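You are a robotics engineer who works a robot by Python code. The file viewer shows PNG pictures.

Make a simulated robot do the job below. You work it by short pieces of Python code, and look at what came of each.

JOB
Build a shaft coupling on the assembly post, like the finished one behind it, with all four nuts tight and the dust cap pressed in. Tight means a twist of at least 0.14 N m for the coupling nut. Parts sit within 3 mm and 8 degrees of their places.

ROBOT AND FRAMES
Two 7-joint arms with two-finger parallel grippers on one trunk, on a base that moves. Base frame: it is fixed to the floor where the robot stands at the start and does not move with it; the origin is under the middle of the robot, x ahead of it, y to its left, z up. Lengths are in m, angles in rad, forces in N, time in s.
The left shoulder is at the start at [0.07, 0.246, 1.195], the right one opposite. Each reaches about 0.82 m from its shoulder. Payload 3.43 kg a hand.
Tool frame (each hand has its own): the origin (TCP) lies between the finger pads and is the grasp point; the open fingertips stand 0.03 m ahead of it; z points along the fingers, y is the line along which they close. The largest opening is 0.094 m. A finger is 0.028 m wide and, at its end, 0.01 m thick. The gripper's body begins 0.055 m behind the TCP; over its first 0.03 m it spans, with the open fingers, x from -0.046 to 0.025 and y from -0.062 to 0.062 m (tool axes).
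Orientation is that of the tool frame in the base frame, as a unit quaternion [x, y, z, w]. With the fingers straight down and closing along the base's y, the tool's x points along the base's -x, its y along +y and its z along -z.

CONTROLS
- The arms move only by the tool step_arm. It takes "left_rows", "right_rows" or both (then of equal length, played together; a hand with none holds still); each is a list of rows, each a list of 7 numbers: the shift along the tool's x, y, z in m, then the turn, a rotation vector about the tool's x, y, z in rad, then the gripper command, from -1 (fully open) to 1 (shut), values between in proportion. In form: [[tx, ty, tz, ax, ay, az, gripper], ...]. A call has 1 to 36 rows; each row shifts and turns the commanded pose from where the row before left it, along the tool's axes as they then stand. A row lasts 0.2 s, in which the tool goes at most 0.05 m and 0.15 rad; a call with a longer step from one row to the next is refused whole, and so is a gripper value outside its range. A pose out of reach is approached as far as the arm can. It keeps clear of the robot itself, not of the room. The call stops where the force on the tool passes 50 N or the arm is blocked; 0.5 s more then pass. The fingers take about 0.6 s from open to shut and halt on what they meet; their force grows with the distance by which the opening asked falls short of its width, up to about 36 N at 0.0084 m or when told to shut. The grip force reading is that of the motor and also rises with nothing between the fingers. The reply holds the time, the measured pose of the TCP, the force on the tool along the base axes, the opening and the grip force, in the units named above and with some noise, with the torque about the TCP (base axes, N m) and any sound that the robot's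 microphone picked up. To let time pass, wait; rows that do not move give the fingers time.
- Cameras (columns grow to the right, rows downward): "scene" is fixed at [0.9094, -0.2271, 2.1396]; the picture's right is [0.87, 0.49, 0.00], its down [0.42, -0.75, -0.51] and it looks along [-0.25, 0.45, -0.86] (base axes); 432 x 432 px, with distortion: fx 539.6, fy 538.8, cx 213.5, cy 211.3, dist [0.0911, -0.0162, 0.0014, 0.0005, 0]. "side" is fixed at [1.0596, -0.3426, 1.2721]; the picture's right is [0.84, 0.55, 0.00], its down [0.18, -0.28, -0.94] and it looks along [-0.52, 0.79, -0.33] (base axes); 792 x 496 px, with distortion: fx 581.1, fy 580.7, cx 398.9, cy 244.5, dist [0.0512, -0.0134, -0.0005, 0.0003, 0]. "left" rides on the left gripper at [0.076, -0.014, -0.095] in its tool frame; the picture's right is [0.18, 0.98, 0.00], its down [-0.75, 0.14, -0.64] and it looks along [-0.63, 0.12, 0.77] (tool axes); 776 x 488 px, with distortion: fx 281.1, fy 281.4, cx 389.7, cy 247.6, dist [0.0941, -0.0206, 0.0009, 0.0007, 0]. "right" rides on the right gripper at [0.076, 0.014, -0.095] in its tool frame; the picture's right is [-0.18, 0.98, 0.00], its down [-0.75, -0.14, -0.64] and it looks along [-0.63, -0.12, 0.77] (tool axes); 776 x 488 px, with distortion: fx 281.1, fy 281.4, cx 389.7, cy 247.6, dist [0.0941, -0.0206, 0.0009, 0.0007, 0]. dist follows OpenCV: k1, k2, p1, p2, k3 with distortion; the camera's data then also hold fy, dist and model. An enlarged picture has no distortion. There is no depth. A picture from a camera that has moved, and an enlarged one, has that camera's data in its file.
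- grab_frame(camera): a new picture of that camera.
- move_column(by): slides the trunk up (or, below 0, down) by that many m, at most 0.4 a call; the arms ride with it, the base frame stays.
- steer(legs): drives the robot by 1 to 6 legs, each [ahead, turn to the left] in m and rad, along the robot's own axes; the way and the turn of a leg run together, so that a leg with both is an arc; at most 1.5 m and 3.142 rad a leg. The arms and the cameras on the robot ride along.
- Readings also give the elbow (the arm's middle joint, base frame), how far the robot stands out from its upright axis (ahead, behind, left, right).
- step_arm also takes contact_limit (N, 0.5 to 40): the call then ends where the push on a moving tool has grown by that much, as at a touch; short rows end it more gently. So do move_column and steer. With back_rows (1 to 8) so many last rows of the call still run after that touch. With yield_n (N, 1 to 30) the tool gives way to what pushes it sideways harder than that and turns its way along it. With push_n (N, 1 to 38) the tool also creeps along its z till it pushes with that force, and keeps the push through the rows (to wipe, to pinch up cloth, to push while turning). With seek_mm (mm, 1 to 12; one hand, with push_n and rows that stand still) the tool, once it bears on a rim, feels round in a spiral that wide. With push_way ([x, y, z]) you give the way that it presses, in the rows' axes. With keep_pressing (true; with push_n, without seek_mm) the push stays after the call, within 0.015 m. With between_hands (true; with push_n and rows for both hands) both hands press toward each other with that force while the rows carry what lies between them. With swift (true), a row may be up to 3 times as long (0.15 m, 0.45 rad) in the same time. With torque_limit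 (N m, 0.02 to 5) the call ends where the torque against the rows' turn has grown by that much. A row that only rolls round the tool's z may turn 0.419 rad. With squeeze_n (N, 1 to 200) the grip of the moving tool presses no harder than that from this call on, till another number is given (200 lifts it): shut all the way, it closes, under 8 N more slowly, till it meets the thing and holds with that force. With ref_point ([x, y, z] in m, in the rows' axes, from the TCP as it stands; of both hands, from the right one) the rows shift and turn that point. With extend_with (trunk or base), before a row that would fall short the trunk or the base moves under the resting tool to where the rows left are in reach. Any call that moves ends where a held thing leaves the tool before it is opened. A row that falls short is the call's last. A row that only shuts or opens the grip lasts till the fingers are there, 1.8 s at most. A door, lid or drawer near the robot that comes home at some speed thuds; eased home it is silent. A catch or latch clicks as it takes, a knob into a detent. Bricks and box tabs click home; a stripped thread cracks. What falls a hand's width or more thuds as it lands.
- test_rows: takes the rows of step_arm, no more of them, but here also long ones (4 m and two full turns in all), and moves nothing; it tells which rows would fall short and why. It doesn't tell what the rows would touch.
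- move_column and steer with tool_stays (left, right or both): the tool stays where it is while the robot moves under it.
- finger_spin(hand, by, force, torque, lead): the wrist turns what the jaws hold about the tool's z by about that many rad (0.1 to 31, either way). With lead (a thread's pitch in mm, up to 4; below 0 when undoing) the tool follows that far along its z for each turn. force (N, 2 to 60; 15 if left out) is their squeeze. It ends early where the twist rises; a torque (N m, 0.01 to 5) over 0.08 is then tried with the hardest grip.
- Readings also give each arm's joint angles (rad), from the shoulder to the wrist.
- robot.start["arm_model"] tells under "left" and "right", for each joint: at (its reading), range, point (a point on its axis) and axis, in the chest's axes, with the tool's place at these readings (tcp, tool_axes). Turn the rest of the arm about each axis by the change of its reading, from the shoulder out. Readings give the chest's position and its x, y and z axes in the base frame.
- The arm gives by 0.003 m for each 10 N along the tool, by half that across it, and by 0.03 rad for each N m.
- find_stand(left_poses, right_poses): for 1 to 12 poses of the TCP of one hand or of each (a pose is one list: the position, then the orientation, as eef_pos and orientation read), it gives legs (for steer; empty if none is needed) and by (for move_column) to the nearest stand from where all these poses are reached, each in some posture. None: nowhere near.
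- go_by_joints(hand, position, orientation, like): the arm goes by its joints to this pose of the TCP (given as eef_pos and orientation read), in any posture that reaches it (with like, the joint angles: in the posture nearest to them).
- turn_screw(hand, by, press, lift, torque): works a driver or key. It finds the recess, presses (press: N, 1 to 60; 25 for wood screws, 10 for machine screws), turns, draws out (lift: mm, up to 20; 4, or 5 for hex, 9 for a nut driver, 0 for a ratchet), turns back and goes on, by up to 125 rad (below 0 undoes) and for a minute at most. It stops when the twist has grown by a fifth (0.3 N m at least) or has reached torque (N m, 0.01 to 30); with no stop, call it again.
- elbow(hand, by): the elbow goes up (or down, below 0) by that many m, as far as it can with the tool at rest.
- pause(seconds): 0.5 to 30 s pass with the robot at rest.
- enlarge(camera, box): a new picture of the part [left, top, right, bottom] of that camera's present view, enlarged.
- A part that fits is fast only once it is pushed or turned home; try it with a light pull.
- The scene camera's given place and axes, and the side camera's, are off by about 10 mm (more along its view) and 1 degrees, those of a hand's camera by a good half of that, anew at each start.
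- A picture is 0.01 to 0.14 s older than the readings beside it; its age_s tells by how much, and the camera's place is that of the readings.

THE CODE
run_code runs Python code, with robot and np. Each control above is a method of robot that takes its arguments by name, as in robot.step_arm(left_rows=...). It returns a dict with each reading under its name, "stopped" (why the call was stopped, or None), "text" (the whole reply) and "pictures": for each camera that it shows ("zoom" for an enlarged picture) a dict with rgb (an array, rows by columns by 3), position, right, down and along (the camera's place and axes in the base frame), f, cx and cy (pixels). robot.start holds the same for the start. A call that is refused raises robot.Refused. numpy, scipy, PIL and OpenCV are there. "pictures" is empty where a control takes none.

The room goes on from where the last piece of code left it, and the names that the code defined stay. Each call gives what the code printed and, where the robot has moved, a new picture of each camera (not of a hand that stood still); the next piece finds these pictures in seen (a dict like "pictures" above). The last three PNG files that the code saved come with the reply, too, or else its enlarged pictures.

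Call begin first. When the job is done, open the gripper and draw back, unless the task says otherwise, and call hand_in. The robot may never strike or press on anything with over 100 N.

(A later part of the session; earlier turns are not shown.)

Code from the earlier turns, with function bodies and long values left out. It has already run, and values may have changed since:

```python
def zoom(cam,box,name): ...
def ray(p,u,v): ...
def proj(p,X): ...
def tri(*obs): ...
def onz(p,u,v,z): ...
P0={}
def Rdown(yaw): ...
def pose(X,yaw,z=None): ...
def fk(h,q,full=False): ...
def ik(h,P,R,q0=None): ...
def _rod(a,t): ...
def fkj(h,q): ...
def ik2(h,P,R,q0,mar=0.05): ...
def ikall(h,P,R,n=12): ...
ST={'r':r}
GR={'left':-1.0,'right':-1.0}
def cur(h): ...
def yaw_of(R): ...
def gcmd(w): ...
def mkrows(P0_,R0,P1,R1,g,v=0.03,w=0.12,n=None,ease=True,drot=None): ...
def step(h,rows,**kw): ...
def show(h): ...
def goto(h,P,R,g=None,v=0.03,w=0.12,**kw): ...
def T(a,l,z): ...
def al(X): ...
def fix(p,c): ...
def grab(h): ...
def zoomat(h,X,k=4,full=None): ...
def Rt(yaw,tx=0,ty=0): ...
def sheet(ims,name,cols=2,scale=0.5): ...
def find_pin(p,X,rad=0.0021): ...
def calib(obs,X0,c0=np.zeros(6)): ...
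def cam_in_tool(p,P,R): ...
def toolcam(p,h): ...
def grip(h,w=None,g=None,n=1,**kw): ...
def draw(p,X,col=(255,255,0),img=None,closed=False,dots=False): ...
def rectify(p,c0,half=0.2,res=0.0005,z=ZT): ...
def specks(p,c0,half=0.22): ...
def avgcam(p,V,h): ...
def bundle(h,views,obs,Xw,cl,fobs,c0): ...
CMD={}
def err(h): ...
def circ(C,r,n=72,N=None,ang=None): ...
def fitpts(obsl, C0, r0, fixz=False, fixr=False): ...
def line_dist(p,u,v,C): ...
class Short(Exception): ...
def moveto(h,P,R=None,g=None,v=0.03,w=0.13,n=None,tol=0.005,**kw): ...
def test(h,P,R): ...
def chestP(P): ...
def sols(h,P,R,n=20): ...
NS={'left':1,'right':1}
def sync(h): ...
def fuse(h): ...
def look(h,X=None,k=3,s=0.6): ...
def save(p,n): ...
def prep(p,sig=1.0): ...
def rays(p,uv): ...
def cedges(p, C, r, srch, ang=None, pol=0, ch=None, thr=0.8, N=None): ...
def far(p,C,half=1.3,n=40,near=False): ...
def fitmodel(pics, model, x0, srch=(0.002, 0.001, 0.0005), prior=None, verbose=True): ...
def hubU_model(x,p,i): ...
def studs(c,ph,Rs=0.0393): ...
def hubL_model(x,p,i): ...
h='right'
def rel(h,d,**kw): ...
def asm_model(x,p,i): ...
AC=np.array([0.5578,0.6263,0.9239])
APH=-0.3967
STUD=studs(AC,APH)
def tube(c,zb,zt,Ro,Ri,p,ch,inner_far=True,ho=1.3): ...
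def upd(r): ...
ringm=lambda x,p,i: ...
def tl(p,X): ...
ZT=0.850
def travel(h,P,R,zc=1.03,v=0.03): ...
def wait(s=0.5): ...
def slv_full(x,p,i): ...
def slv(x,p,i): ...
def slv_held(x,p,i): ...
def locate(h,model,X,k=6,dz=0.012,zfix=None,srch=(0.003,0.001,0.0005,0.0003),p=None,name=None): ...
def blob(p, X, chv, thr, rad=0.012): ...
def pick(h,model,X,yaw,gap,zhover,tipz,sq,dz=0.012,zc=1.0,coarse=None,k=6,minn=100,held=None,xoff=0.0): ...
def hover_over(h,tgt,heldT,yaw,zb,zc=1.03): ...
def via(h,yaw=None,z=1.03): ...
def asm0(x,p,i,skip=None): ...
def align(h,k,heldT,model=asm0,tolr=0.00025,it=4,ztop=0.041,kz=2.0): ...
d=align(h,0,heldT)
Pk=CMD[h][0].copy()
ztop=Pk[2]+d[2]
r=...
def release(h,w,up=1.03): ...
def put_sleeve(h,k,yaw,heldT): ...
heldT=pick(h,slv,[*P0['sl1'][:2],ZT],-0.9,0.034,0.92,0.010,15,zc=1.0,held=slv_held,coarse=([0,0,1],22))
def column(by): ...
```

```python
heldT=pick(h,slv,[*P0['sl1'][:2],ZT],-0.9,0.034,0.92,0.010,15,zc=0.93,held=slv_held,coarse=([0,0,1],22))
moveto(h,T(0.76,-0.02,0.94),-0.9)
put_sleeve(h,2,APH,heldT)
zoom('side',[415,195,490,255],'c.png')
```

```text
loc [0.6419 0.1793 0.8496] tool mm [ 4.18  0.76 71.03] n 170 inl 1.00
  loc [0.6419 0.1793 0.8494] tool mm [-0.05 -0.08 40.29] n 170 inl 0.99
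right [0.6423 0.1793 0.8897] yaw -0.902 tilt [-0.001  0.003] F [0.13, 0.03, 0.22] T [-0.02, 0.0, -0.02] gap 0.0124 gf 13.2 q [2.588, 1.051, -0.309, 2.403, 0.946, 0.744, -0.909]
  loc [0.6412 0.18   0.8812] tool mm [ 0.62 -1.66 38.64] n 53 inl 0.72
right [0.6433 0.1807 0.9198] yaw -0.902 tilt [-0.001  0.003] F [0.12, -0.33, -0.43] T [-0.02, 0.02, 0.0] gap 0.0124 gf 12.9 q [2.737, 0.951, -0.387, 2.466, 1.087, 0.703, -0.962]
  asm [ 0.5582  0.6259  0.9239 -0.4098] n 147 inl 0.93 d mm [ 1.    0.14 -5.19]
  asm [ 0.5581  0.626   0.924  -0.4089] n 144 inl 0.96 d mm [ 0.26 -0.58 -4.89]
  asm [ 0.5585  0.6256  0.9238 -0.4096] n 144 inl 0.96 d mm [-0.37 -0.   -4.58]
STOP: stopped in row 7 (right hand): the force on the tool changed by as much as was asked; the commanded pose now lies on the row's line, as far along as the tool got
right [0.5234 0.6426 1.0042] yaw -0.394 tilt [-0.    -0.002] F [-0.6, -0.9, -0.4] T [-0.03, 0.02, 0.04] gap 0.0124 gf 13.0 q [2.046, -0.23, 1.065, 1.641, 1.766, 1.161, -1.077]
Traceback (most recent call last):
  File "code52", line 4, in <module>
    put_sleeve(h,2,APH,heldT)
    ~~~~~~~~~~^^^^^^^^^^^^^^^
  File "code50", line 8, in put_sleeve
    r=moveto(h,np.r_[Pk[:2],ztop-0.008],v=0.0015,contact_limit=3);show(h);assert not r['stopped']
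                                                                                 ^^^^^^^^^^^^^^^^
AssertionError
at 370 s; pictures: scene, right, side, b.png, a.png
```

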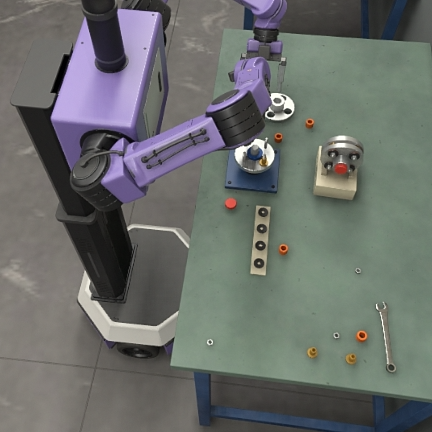

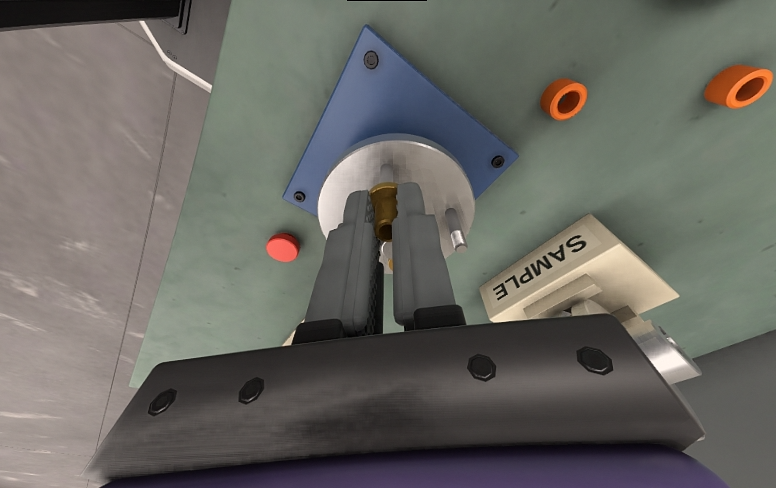

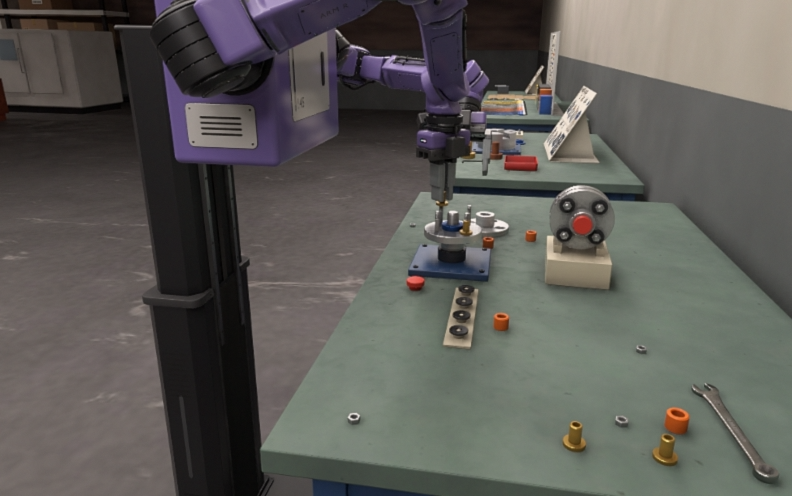

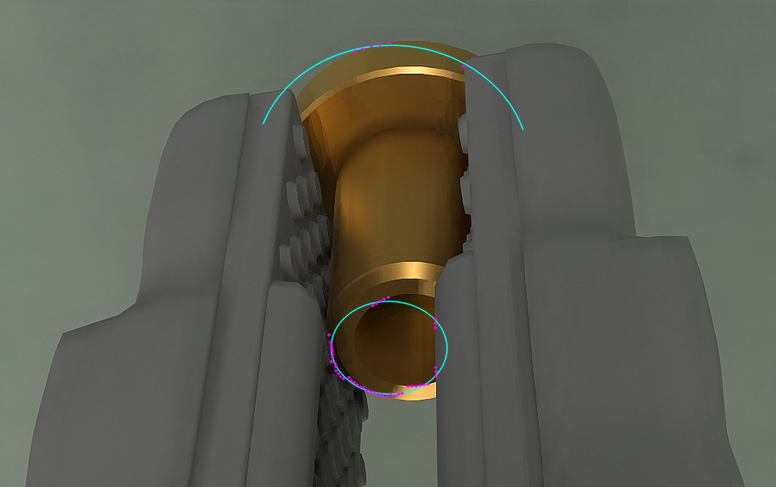

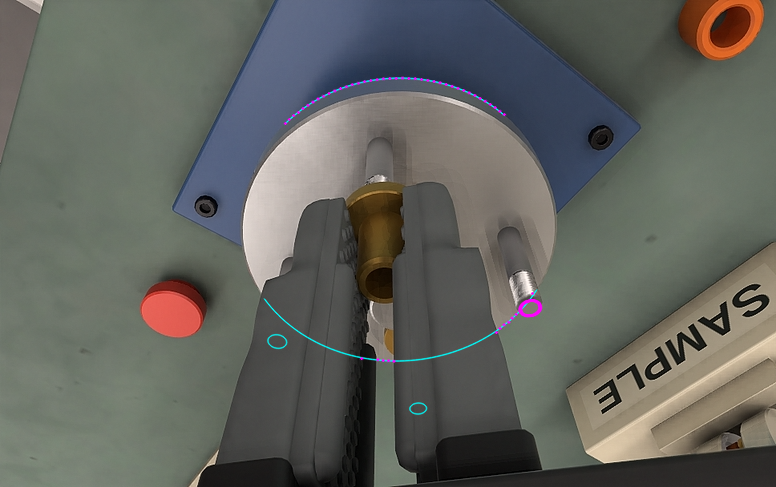

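```python
rel(h,[0,0,0.005],v=0.002)
def held_fit(h,model,T0,dz=0.012,k=6,name='b',srch=(0.0008,0.0005,0.0003)):
    P,R=CMD[h];p=look(h,P+R.apply(T0)+[0,0,dz],k)
    T0=np.array(T0,float);X=p['tcp']+p['Rtool'].apply(T0)
    x,inf=fitmodel([p],model,X,srch=srch,verbose=False,prior=lambda x:[tl(p,x)[1]*3000,(tl(p,x)[2]-T0[2])*700])
    print('  held',(tl(p,x)*1000).round(2),'n',inf['n'],'inl %.2f'%inf['inl']);save(inf['ims'][0],name)
    return tl(p,x),inf
heldT,inf=held_fit(h,slv_held,[0,0,0.040])
def asm0(x,p,i,skip=None):
    c=np.array(x[:3]);S=studs(c,x[3]);ms=[dict(C=s+[0,0,0.041],r=0.0029) for k,s in enumerate(S) if k!=skip]
    ms.append(dict(C=c-[0,0,0.0005],r=0.0563,ang=far(p,c,1.2,60)))
    if np.linalg.norm((p['position']-c)[:2])>0.07: ms.append(dict(C=c-[0,0,0.0136],r=0.0563,ang=far(p,c,0.8,40,near=True)))
    if skip is not None: ms.append(dict(C=S[skip],r=0.004,ang=far(p,S[skip],1.4,30,near=True),pol=1,thr=0.5))
    return ms
pz=look(h,0.5*(AC+STUD[2])+[0,0,0.025],2.0)
xa,inf=fitmodel([pz],lambda x,p,i:asm0(x,p,i,2),[*AC,APH],srch=(0.0015,0.0005,0.0003),prior=lambda x:[(x[2]-AC[2])*500]);save(inf['ims'][0],'a')
Xh=pz['tcp']+pz['Rtool'].apply(heldT);d=studs(xa[:3],xa[3])[2]+[0,0,0.041]-Xh;print(xa,d*1000,al(d)*1000)
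zoom('side',[415,190,475,235],'c.png')
```

```text
held [-0.34 -0.09 40.47] n 82 inl 0.96
fit {'n': 174, 'med': 0.0783302080652336, 'inl': 0.92}
[ 0.559   0.6254  0.9237 -0.4118] [-1.5012 -1.1018 -3.972 ] [-1.8109 -0.4339 -3.972 ]
at 372 s; pictures: scene, right, side, b.png, a.png, c.png
```

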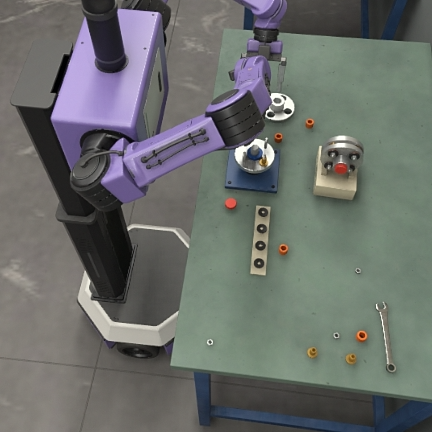

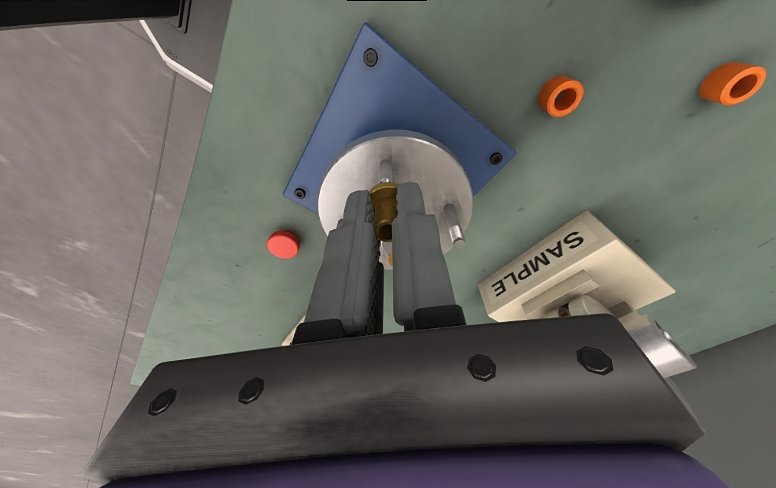

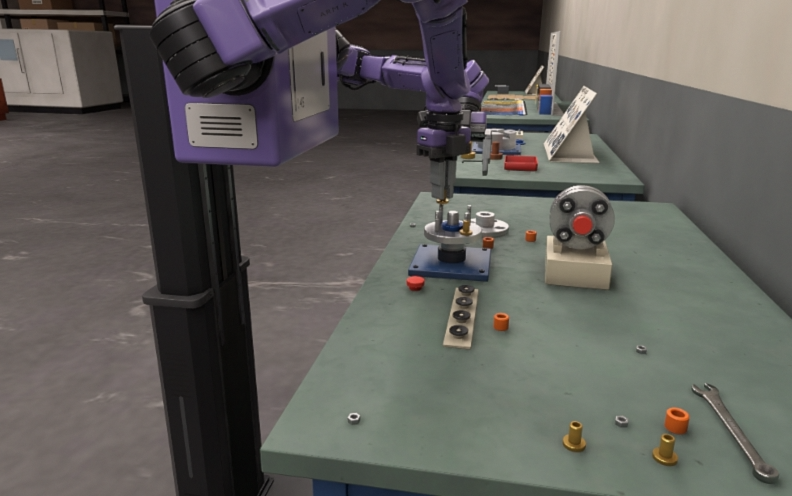

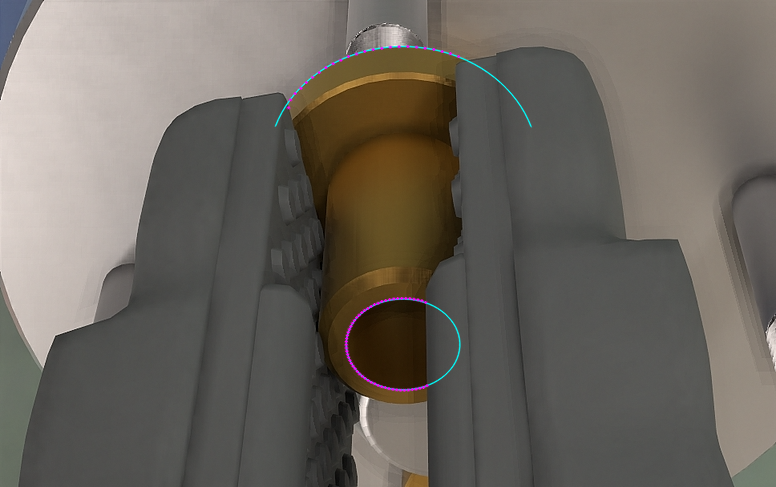

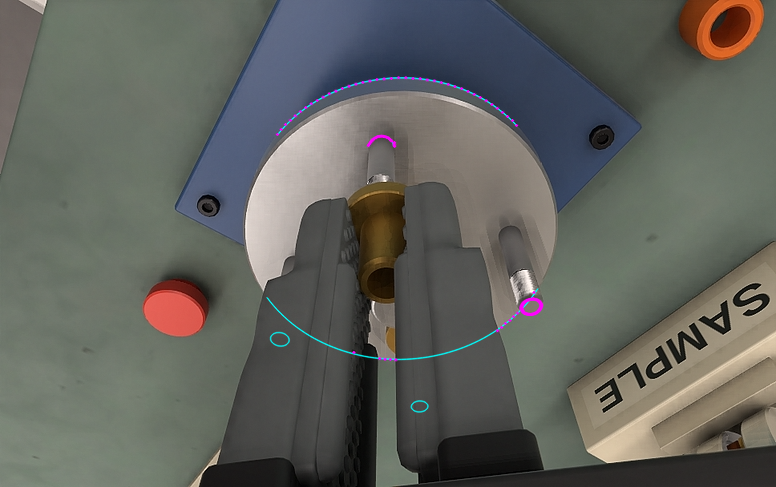

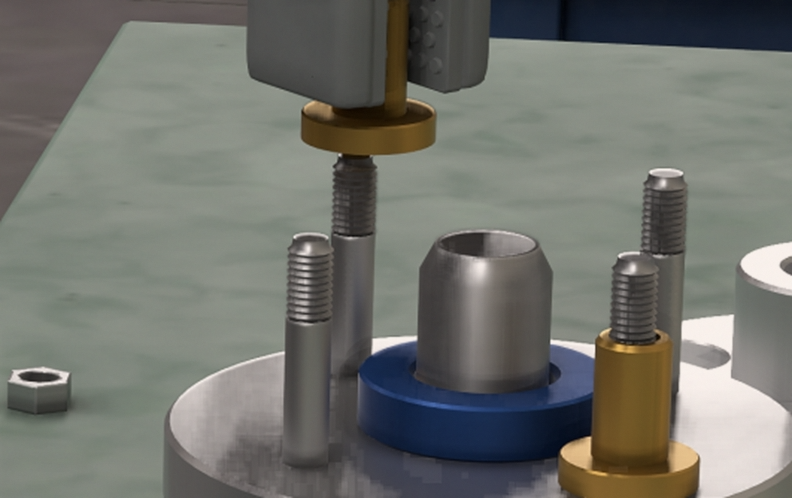

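```python
APH=-0.41;STUD=studs(AC,APH)
def lower_sleeve(h,k,heldT):
    d=align(h,k,heldT,tolr=0.0004,it=3)
    Pk=CMD[h][0].copy();ztop=Pk[2]+d[2]
    r=moveto(h,np.r_[Pk[:2],ztop-0.008],v=0.0015,contact_limit=3);show(h);assert not r['stopped']
    r=moveto(h,np.r_[Pk[:2],ztop-0.036],v=0.004,contact_limit=4);show(h);assert not r['stopped']
    r=moveto(h,np.r_[Pk[:2],ztop-0.046],v=0.001,contact_limit=4);wait(0.5);show(h)
    print('expected',ztop-0.041);assert r['stopped'] and cur(h)[0][2]<ztop-0.041+0.0035
    release(h,0.024)
def put_sleeve(h,k,yaw,heldT):
    via(h,yaw);hover_over(h,STUD[k],heldT,yaw,0.9649+0.005);lower_sleeve(h,k,heldT)
lower_sleeve(h,2,heldT)
zoom('side',[415,195,490,255],'c.png')
via(h,-0.9)
column(-0.08)
test(h,np.r_[P0['sl4'][:2],0.96],-1.2)
```

```text
asm [ 0.5589  0.6254  0.9239 -0.4086] n 154 inl 0.88 d mm [-1.62 -1.23 -3.77]
  asm [ 0.5584  0.6258  0.9238 -0.4084] n 156 inl 0.95 d mm [-0.35  0.49 -4.63]
  asm [ 0.5591  0.6264  0.9235 -0.4084] n 160 inl 0.87 d mm [ 1.05 -0.2  -4.4 ]
right [0.5217 0.6408 0.9976] yaw -0.394 tilt [0. 0.] F [-1.2, 1.8, 0.1] T [0.02, 0.07, 0.05] gap 0.0124 gf 12.7 q [2.032, -0.23, 1.054, 1.646, 1.752, 1.143, -1.059]
right [0.5216 0.6416 0.9694] yaw -0.394 tilt [0. 0.] F [-2.5, 1.7, 0.0] T [0.04, 0.09, -0.01] gap 0.0124 gf 12.9 q [1.974, -0.258, 1.012, 1.623, 1.723, 1.1, -1.028]
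STOP: stopped in row 9 (right hand): the force on the tool changed by as much as was asked; the commanded pose now lies on the row's line, as far along as the tool got
right [0.5226 0.6418 0.9658] yaw -0.394 tilt [-0.    -0.002] F [-0.33, 0.22, 0.89] T [0.05, 0.01, 0.01] gap 0.0124 gf 13.0 q [1.965, -0.264, 1.007, 1.618, 1.717, 1.094, -1.023]
expected 0.9639677964401819
err mm [-0.4 -0.   0.1] rot mrad [ 0.  0. -1.]
err mm [-0.6 -0.2 -0.1] rot mrad [ 1.  2. -1.]
[-0.754, 0.086]
every row is in reach
at 391 s; pictures: scene, right, left, side, a.png, c.png
```

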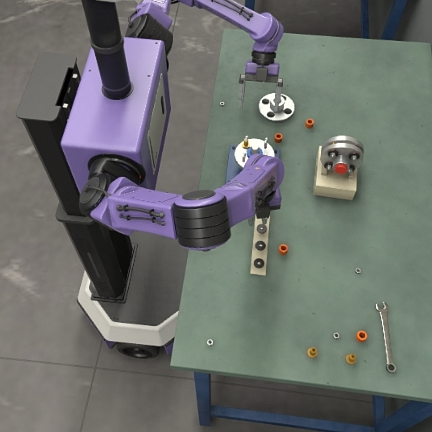

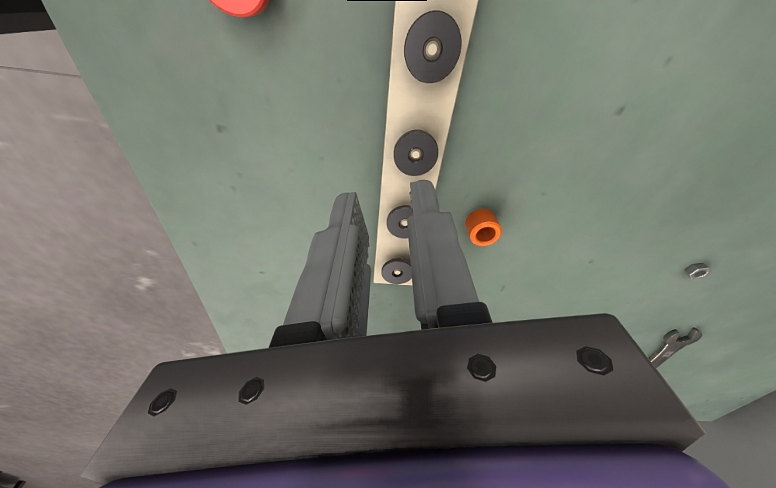

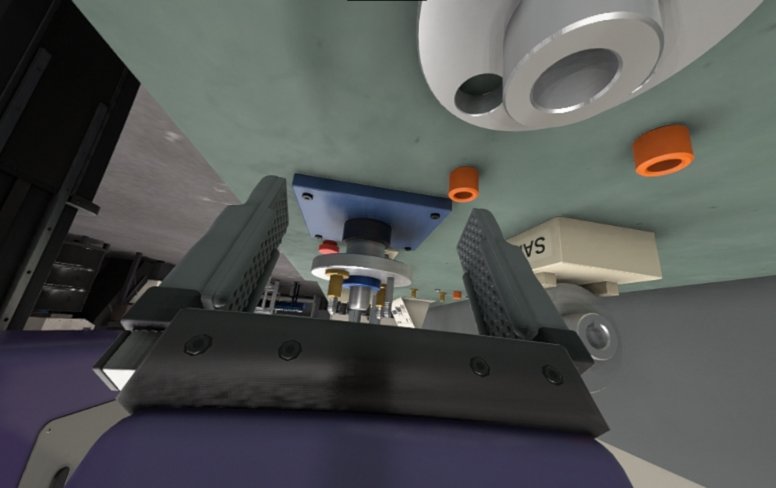

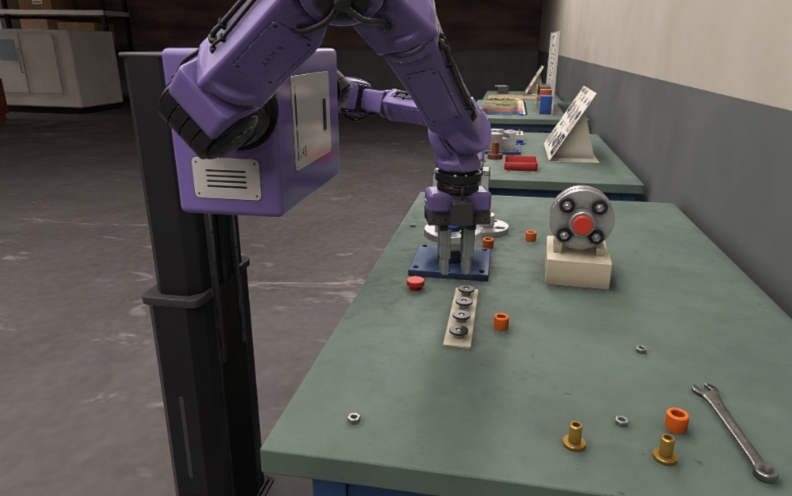

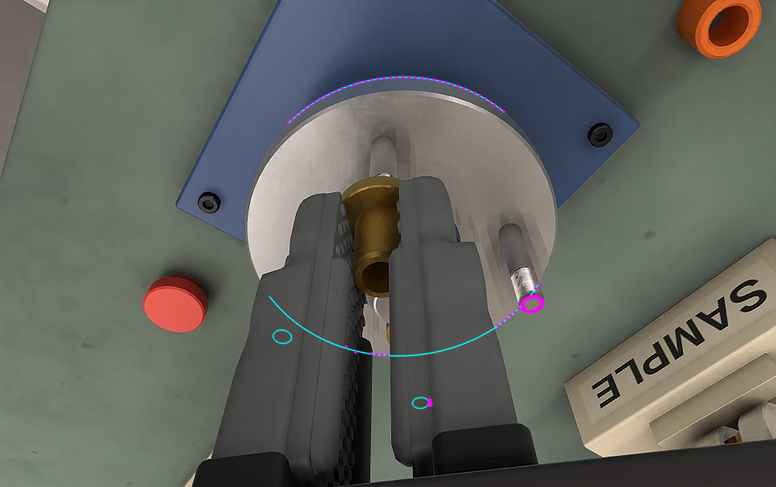

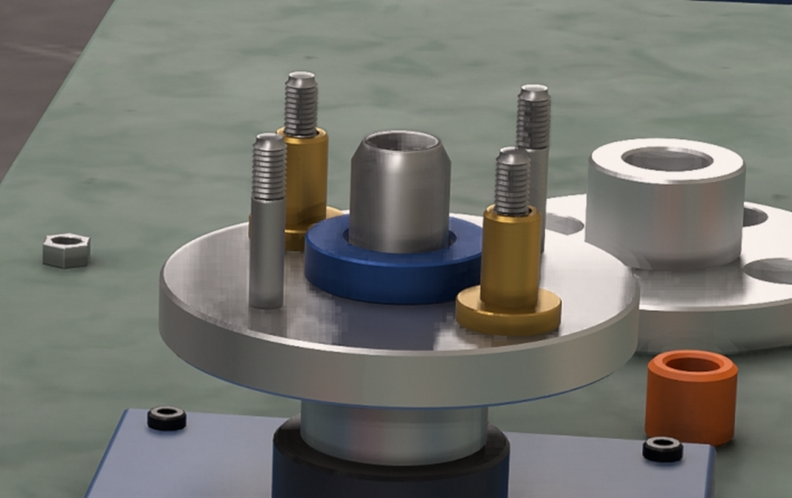

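```python
rel('left',[0,0,0.05],v=0.015)
def pick(h,model,X,yaw,gap,zhover,tipz,sq,dz=0.012,zc=1.0,coarse=None,k=6,minn=100,held=None,xoff=0.0,lift=0.03):
    X=np.array(X,float);zb=X[2]
    if abs(gcmd(gap)-GR[h])>1e-3:grip(h,gap)
    travel(h,np.r_[X[:2],zhover],yaw,zc=zc)
    p=look(h,X[:3]+[0,0,dz],k)
    if coarse: X[:2]=blob(p,X[:3]+[0,0,dz],*coarse)[:2]
    x,p,inf=locate(h,model,X,zfix=zb,p=p,name='a')
    assert inf['inl']>0.8 and inf['n']>minn
    off=CMD[h][1].apply([xoff,0,0])
    d=x[:3]-p['tcp']-off;Pk=CMD[h][0]+d+[0,0,tipz+0.0303]
    moveto(h,np.r_[Pk[:2],zhover],n=2)
    r=moveto(h,Pk,v=0.005,contact_limit=3);assert not r['stopped']
    x,p,inf=locate(h,model,x,k=k,dz=dz,zfix=zb,srch=(0.0015,0.0005,0.0003),name='a')
    assert inf['inl']>0.75 and inf['n']>minn*0.8
    d=x[:3]-p['tcp']-off+[0,0,tipz+0.0303];assert np.linalg.norm(d)<0.003
    T0=tl(p,x[:3])
    if np.linalg.norm(d)>0.0006: rel(h,0.8*d,n=2);T0=np.array([xoff,0,tipz+0.0303])
    T0[1]=0
    grip(h,g=1,squeeze_n=sq);wait(0.5);show(h)
    rel(h,[0,0,lift],v=0.008)
    Th,inf=held_fit(h,held or model,T0,dz,k);show(h);assert inf['inl']>0.8
    return Th
def align(h,k,heldT,model=None,tolr=0.0005,it=6,ztop=0.041,kz=2.0):
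    model=model or asm0
    for i in range(it):
        pz=look(h,0.5*(AC+STUD[k])+[0,0,0.025],kz,s=0.8)
        xa,inf=fitmodel([pz],lambda x,p,i:model(x,p,i,k),[*AC,APH],srch=(0.0015,0.0005,0.0003),verbose=False,prior=lambda x:[(x[2]-AC[2])*500])
        Xh=pz['tcp']+pz['Rtool'].apply(heldT);d=studs(xa[:3],xa[3])[k]+[0,0,ztop]-Xh
        print('  asm',xa,'n',inf['n'],'inl %.2f'%inf['inl'],'d mm',(d*1000).round(2));save(inf['ims'][0],'a')
        assert inf['n']>120 and inf['inl']>0.55 and np.hypot(*d[:2])<0.004
        if np.hypot(*d[:2])<tolr or i==it-1:break
        rel(h,np.r_[d[:2]*(0.8 if i==0 else 0.5),0],n=2)
    return d
heldT=pick(h,slv,[*P0['sl3'][:2],ZT],-1.2,0.034,0.92,0.010,15,zc=0.96,held=slv_held,coarse=([0,0,1],22))
put_sleeve(h,3,APH-np.pi/2,heldT)
```

```text
loc [0.9256 0.2173 0.8495] tool mm [ 3.59  0.13 69.72] n 170 inl 0.99
  loc [0.9255 0.2169 0.8491] tool mm [-0.34 -0.5  40.74] n 170 inl 0.99
right [0.9257 0.217  0.8889] yaw -1.201 tilt [0.005 0.004] F [0.06, -0.61, 0.19] T [-0.01, -0.04, 0.01] gap 0.012 gf 13.0 q [2.072, 0.845, 0.485, 1.4, 1.777, 1.161, -1.646]
  held [-0.29 -0.09 40.36] n 68 inl 0.94
right [0.9267 0.2162 0.9192] yaw -1.201 tilt [0.004 0.002] F [-0.12, -0.1, -0.19] T [0.03, -0.03, -0.02] gap 0.012 gf 12.6 q [2.152, 0.857, 0.471, 1.426, 1.761, 1.229, -1.667]
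  asm [ 0.5586  0.6259  0.9233 -0.4094] n 240 inl 0.77 d mm [ 0.74  0.1  -5.23]
  asm [ 0.5585  0.6265  0.9241 -0.4101] n 254 inl 0.62 d mm [-0.63  0.22 -4.6 ]
  asm [ 0.5579  0.6269  0.9232 -0.4098] n 240 inl 0.73 d mm [-0.15  0.14 -5.32]
right [0.5433 0.5901 0.9968] yaw -1.979 tilt [0. 0.] F [0.0, 0.2, -0.2] T [0.0, -0.01, 0.01] gap 0.012 gf 13.0 q [2.33, -0.049, 1.054, 1.868, 1.99, 1.126, 0.398]
right [0.5425 0.5913 0.9687] yaw -1.979 tilt [0. 0.] F [-0.1, 0.2, -0.4] T [-0.03, 0.04, -0.01] gap 0.012 gf 13.3 q [2.279, -0.084, 1.018, 1.864, 1.958, 1.063, 0.449]
STOP: stopped in row 8 (right hand): the force on the tool changed by as much as was asked; the commanded pose now lies on the row's line, as far along as the tool got
right [0.5433 0.591  0.9654] yaw -1.979 tilt [0. 0.] F [-0.24, -0.37, 0.79] T [0.02, -0.01, 0.0] gap 0.012 gf 13.3 q [2.29, -0.094, 1.007, 1.866, 1.979, 1.044, 0.447]
expected 0.9636269057059555
at 431 s; pictures: scene, right, left, side, b.png, a.png
```

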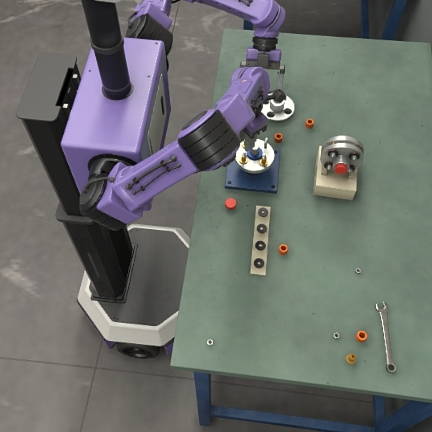

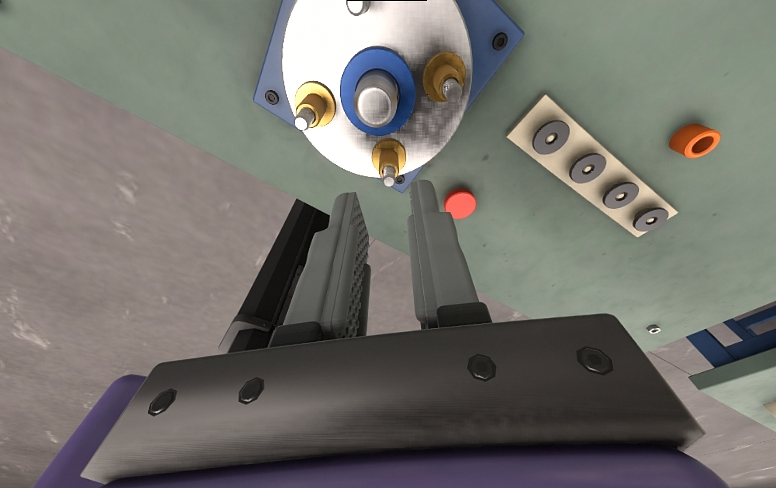

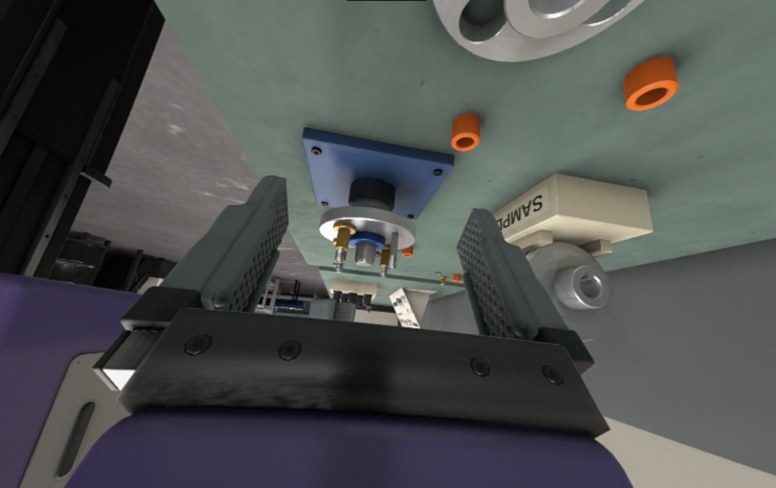

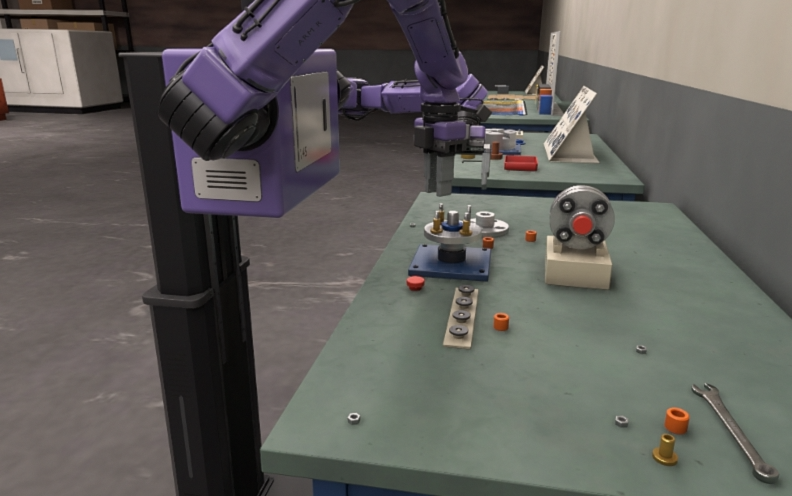

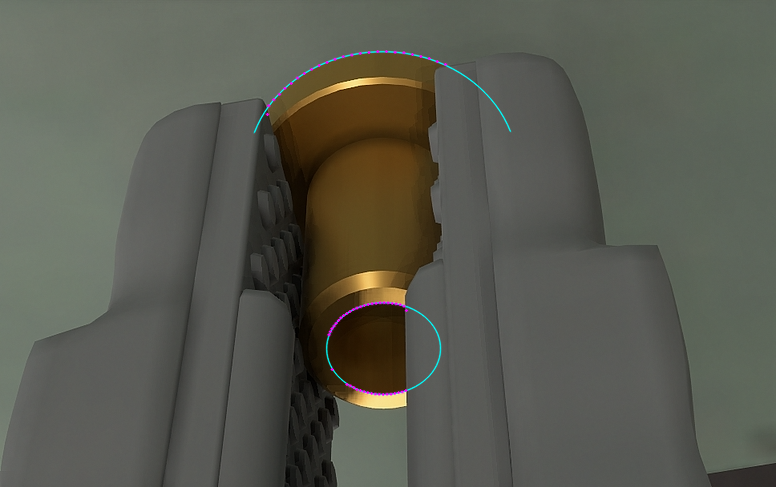

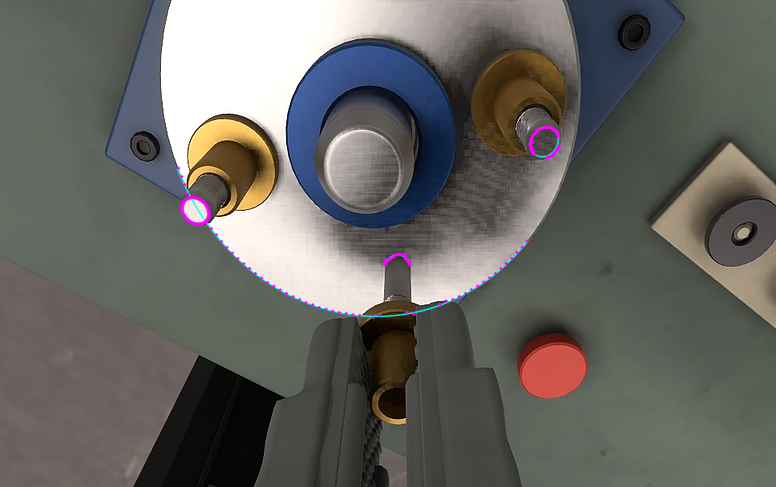

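```python
via(h,-1.2)
heldT=pick(h,slv,[*P0['sl4'][:2],ZT],-1.0,0.034,0.92,0.010,15,zc=0.96,held=slv_held,coarse=([0,0,1],22))
moveto(h,T(0.95,-0.10,0.98))
via(h,0.2);moveto(h,np.r_[AC[:2],1.03],0.6)
hover_over(h,STUD[1],heldT,APH+np.pi/2,0.9649+0.005);lower_sleeve(h,1,heldT)
zoom('side',[415,195,490,255],'c.png')
```

```text
loc [1.0107 0.2483 0.8494] tool mm [ 2.93  1.53 70.61] n 170 inl 0.99
  loc [1.0103 0.2484 0.85  ] tool mm [-0.05 -0.24 40.66] n 170 inl 1.00
right [1.0106 0.2484 0.8909] yaw -0.999 tilt [-0.004  0.   ] F [0.09, 0.34, 0.1] T [-0.01, 0.03, 0.0] gap 0.0121 gf 14.0 q [1.724, 0.574, 0.696, 0.745, 1.888, 1.396, -2.178]
  held [-0.03 -0.01 40.36] n 76 inl 0.97
right [1.0108 0.2479 0.9193] yaw -1.002 tilt [-0.004  0.   ] F [-0.18, -0.4, -0.37] T [-0.04, -0.02, -0.02] gap 0.0121 gf 13.1 q [1.798, 0.592, 0.684, 0.791, 1.864, 1.443, -2.178]
  asm [ 0.5577  0.6257  0.9241 -0.418 ] n 264 inl 0.85 d mm [ 0.21 -2.56 -3.73]
  asm [ 0.5577  0.6258  0.9237 -0.4187] n 258 inl 0.81 d mm [ 0.14 -0.44 -4.44]
  asm [ 0.558   0.6253  0.9236 -0.4206] n 256 inl 0.81 d mm [-0.36  0.2  -4.13]
right [0.5746 0.6623 0.9978] yaw 1.159 tilt [ 0.005 -0.004] F [-0.3, -0.5, -0.6] T [-0.01, 0.02, -0.01] gap 0.012 gf 13.1 q [2.084, -0.147, 1.145, 1.504, 1.765, 1.384, -2.878]
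right [0.5748 0.6612 0.969 ] yaw 1.159 tilt [ 0.005 -0.004] F [-0.1, 0.6, 0.0] T [0.02, 0.03, 0.01] gap 0.012 gf 13.1 q [2.032, -0.161, 1.115, 1.504, 1.737, 1.333, -2.843]
STOP: stopped in row 8 (right hand): the force on the tool changed by as much as was asked; the commanded pose now lies on the row's line, as far along as the tool got
right [0.5744 0.6612 0.9663] yaw 1.159 tilt [ 0.005 -0.004] F [0.25, -0.44, 0.25] T [0.03, -0.01, -0.02] gap 0.012 gf 13.2 q [2.026, -0.164, 1.112, 1.503, 1.733, 1.328, -2.84]
expected 0.9645021343588597
at 474 s; pictures: scene, right, side, b.png, a.png, c.png
```

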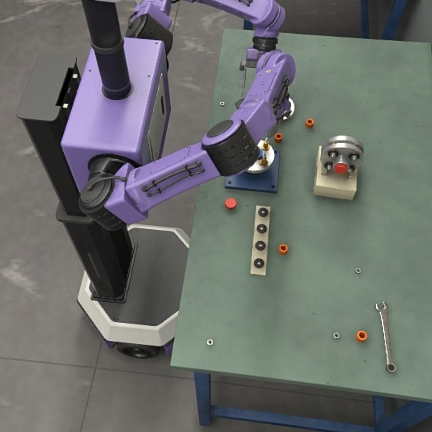

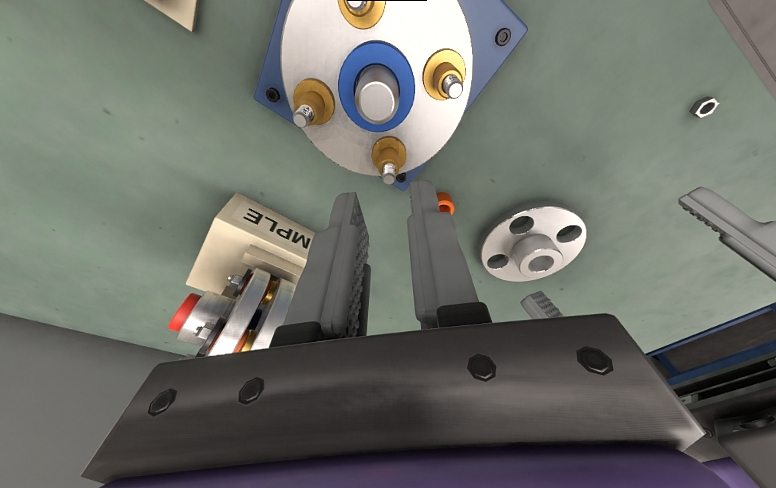

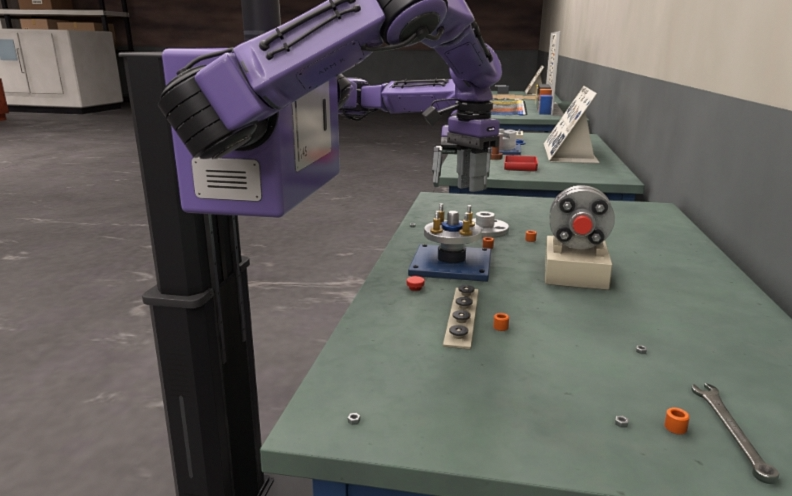

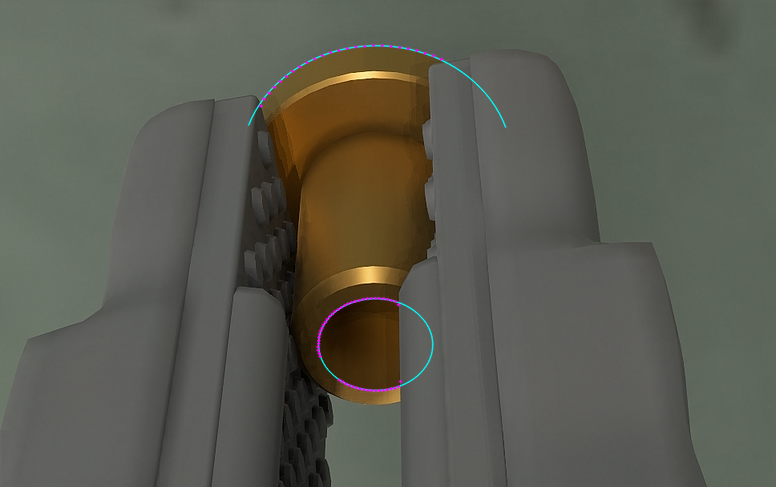

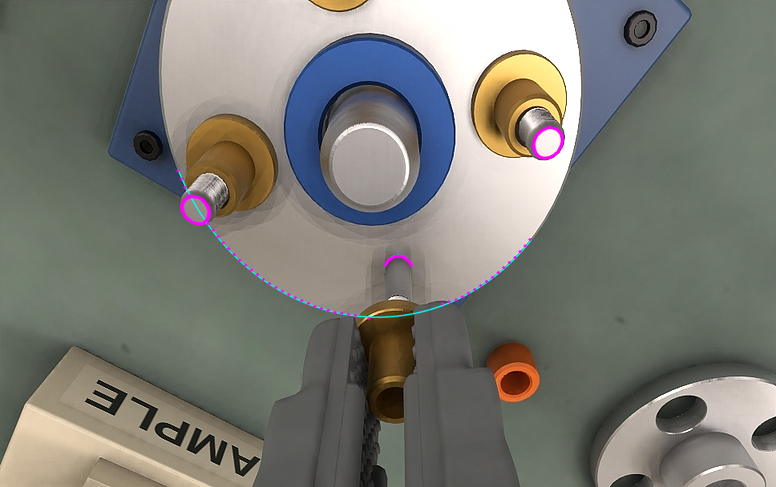

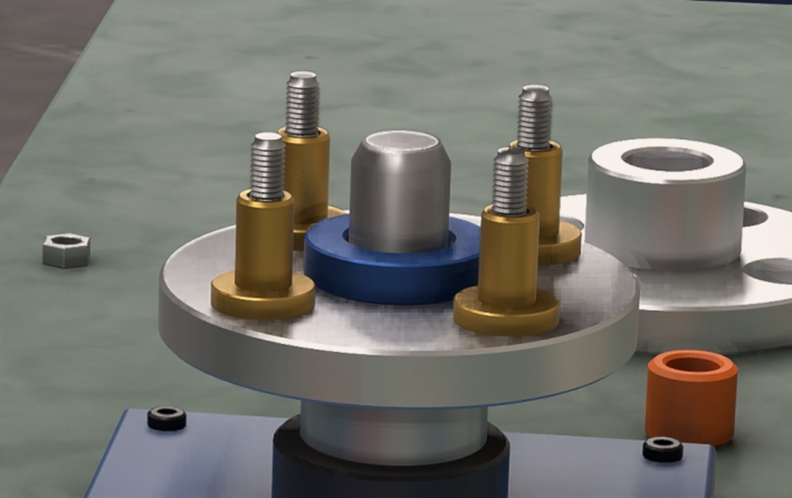

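```python
APH=-0.42;STUD=studs(AC,APH)
moveto(h,np.r_[AC[:2],1.03],0.3);via(h,-0.5)
B2=P0['bu2'].copy();B2[2]=0.86
grip(h,0.044)
travel(h,np.r_[B2[:2],0.92],-1.9,zc=1.0)
ZB=[look(h,B2,6)]
moveto(h,np.r_[B2[:2],0.92],0.1);ZB.append(look(h,B2,6))
ORG=[0,1,0.3]
c0=np.mean([blob(p,B2,[0,1,0],15) for p in ZB],0);print(c0)
def bush_full(x,p,i):
    c=np.r_[x[:2],0]+(x[7+3*i:10+3*i] if len(x)>7 else 0);zb,ht,Ro,Ri,Rt_=x[2:7]
    b=c+[0,0,zb];t=b+[0,0,ht];a0=far(p,t,0,1)[0]
    return [dict(C=b+[0,0,0.001],r=Ro,ang=far(p,b,1.2,near=True),ch=ORG,pol=-1),dict(C=t-[0,0,0.0012],r=Ro,ang=far(p,t,1.4),ch=ORG,pol=-1),
            dict(C=t-[0,0,0.001],r=Ri,ang=far(p,t,1.2,near=True),pol=1)]
x,inf=fitmodel(ZB,bush_full,[*c0[:2],0.850,0.021,0.0116,0.007,0.01]+[0]*6,srch=(0.002,0.001,0.0005,0.0003),prior=lambda x:np.r_[x[7:]*100,(x[2]-0.85)*3000]);print(x*1000)
save(inf['ims'][0],'a');save(inf['ims'][1],'b');xB=x
```

```text
[0.7489 0.4277 0.86  ]
fit {'n': 240, 'med': 0.021088861185998217, 'inl': 1.0}
[ 749.0078  427.8122  850.       20.0243   11.4878    6.9457 6537.5423    0.3952   -0.3234    0.2343   -0.3951    0.3234   -0.2916]
at 491 s; pictures: scene, right, side, a.png, b.png
```

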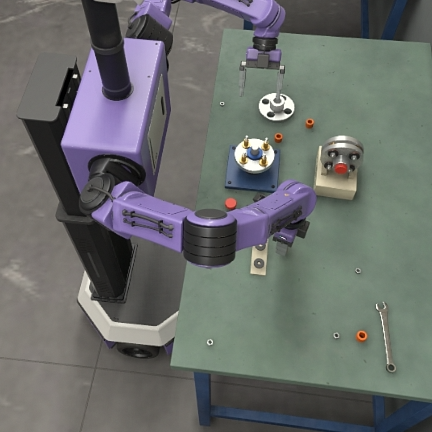

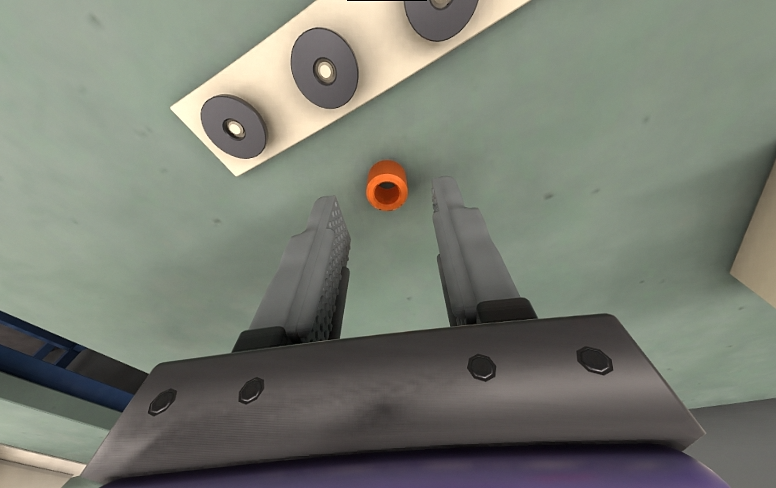

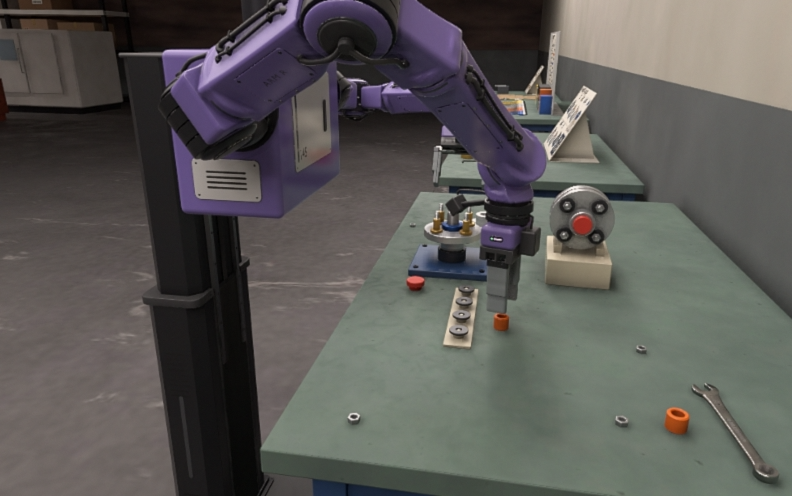

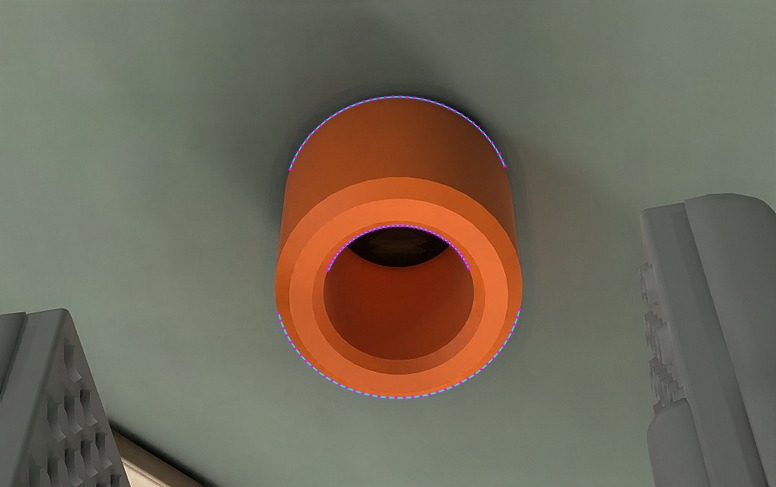

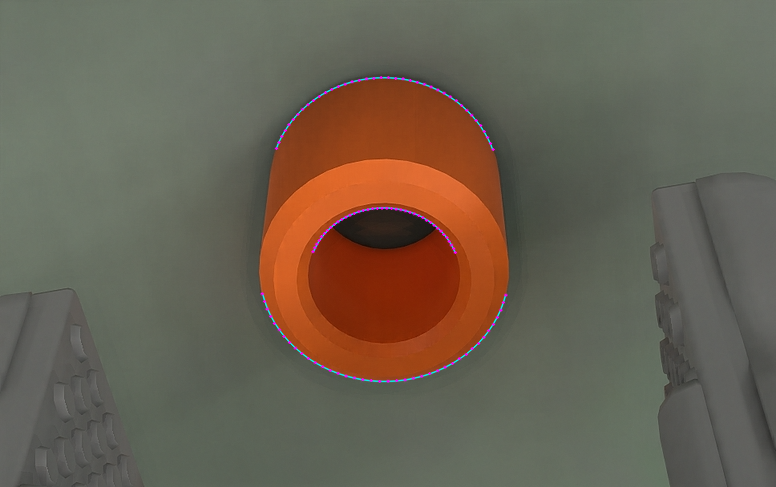

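```python
def bush(x,p,i): return bush_full(np.r_[x[:3],0.0200,0.0115,0.00695,0.01],p,i)
def asm1(x,p,i,skip=None): return asm0(x,p,i,skip)[:-1]
def lower_bush(h,k,heldT):
    d=align(h,k,heldT,model=asm1)
    Pk=CMD[h][0].copy();ztop=Pk[2]+d[2];zend=ztop-0.041+0.005
    r=moveto(h,np.r_[Pk[:2],ztop-0.011],v=0.003,contact_limit=3);assert not r['stopped']
    r=moveto(h,np.r_[Pk[:2],ztop-0.020],v=0.0015,contact_limit=4);show(h);assert not r['stopped']
    r=moveto(h,np.r_[Pk[:2],zend+0.005],v=0.003,contact_limit=4);show(h);assert not r['stopped']
    r=moveto(h,np.r_[Pk[:2],zend-0.005],v=0.001,contact_limit=4);wait(0.5);show(h)
    print('expected',zend);assert r['stopped'] and cur(h)[0][2]<zend+0.0035
    release(h,0.034)
heldT=pick(h,bush,[*xB[:2],ZT],0.1,0.044,0.92,0.007,12,dz=0.01,zc=0.92,minn=90)
via(h,APH);hover_over(h,STUD[0],heldT,APH,0.9649+0.005);lower_bush(h,0,heldT)
zoom('side',[415,195,490,255],'c.png')
```

```text
loc [0.7493 0.4281 0.8495] tool mm [ 0.12  0.01 70.29] n 120 inl 0.99
  loc [0.7488 0.4278 0.8503] tool mm [-0.08 -0.66 37.09] n 120 inl 1.00
right [0.7483 0.4278 0.8875] yaw 0.098 tilt [0.002 0.   ] F [0.07, 0.03, 0.26] T [0.02, -0.02, 0.03] gap 0.0218 gf 9.7 q [2.082, 0.503, 0.679, 1.874, 1.623, 1.03, -2.068]
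  held [-0.26 -0.11 36.86] n 91 inl 0.77
right [0.7489 0.4271 0.9169] yaw 0.098 tilt [0.002 0.   ] F [0.08, 0.32, 0.04] T [-0.02, 0.0, 0.0] gap 0.0218 gf 9.8 q [2.15, 0.529, 0.696, 1.902, 1.649, 1.094, -2.112]
Traceback (most recent call last):
  File "code58", line 13, in <module>
    heldT=pick(h,bush,[*xB[:2],ZT],0.1,0.044,0.92,0.007,12,dz=0.01,zc=0.92,minn=90)
  File "code55", line 23, in pick
    Th,inf=held_fit(h,held or model,T0,dz,k);show(h);assert inf['inl']>0.8
                                                            ^^^^^^^^^^^^^^
AssertionError
at 500 s; pictures: scene, right, side, a.png, b.png
```

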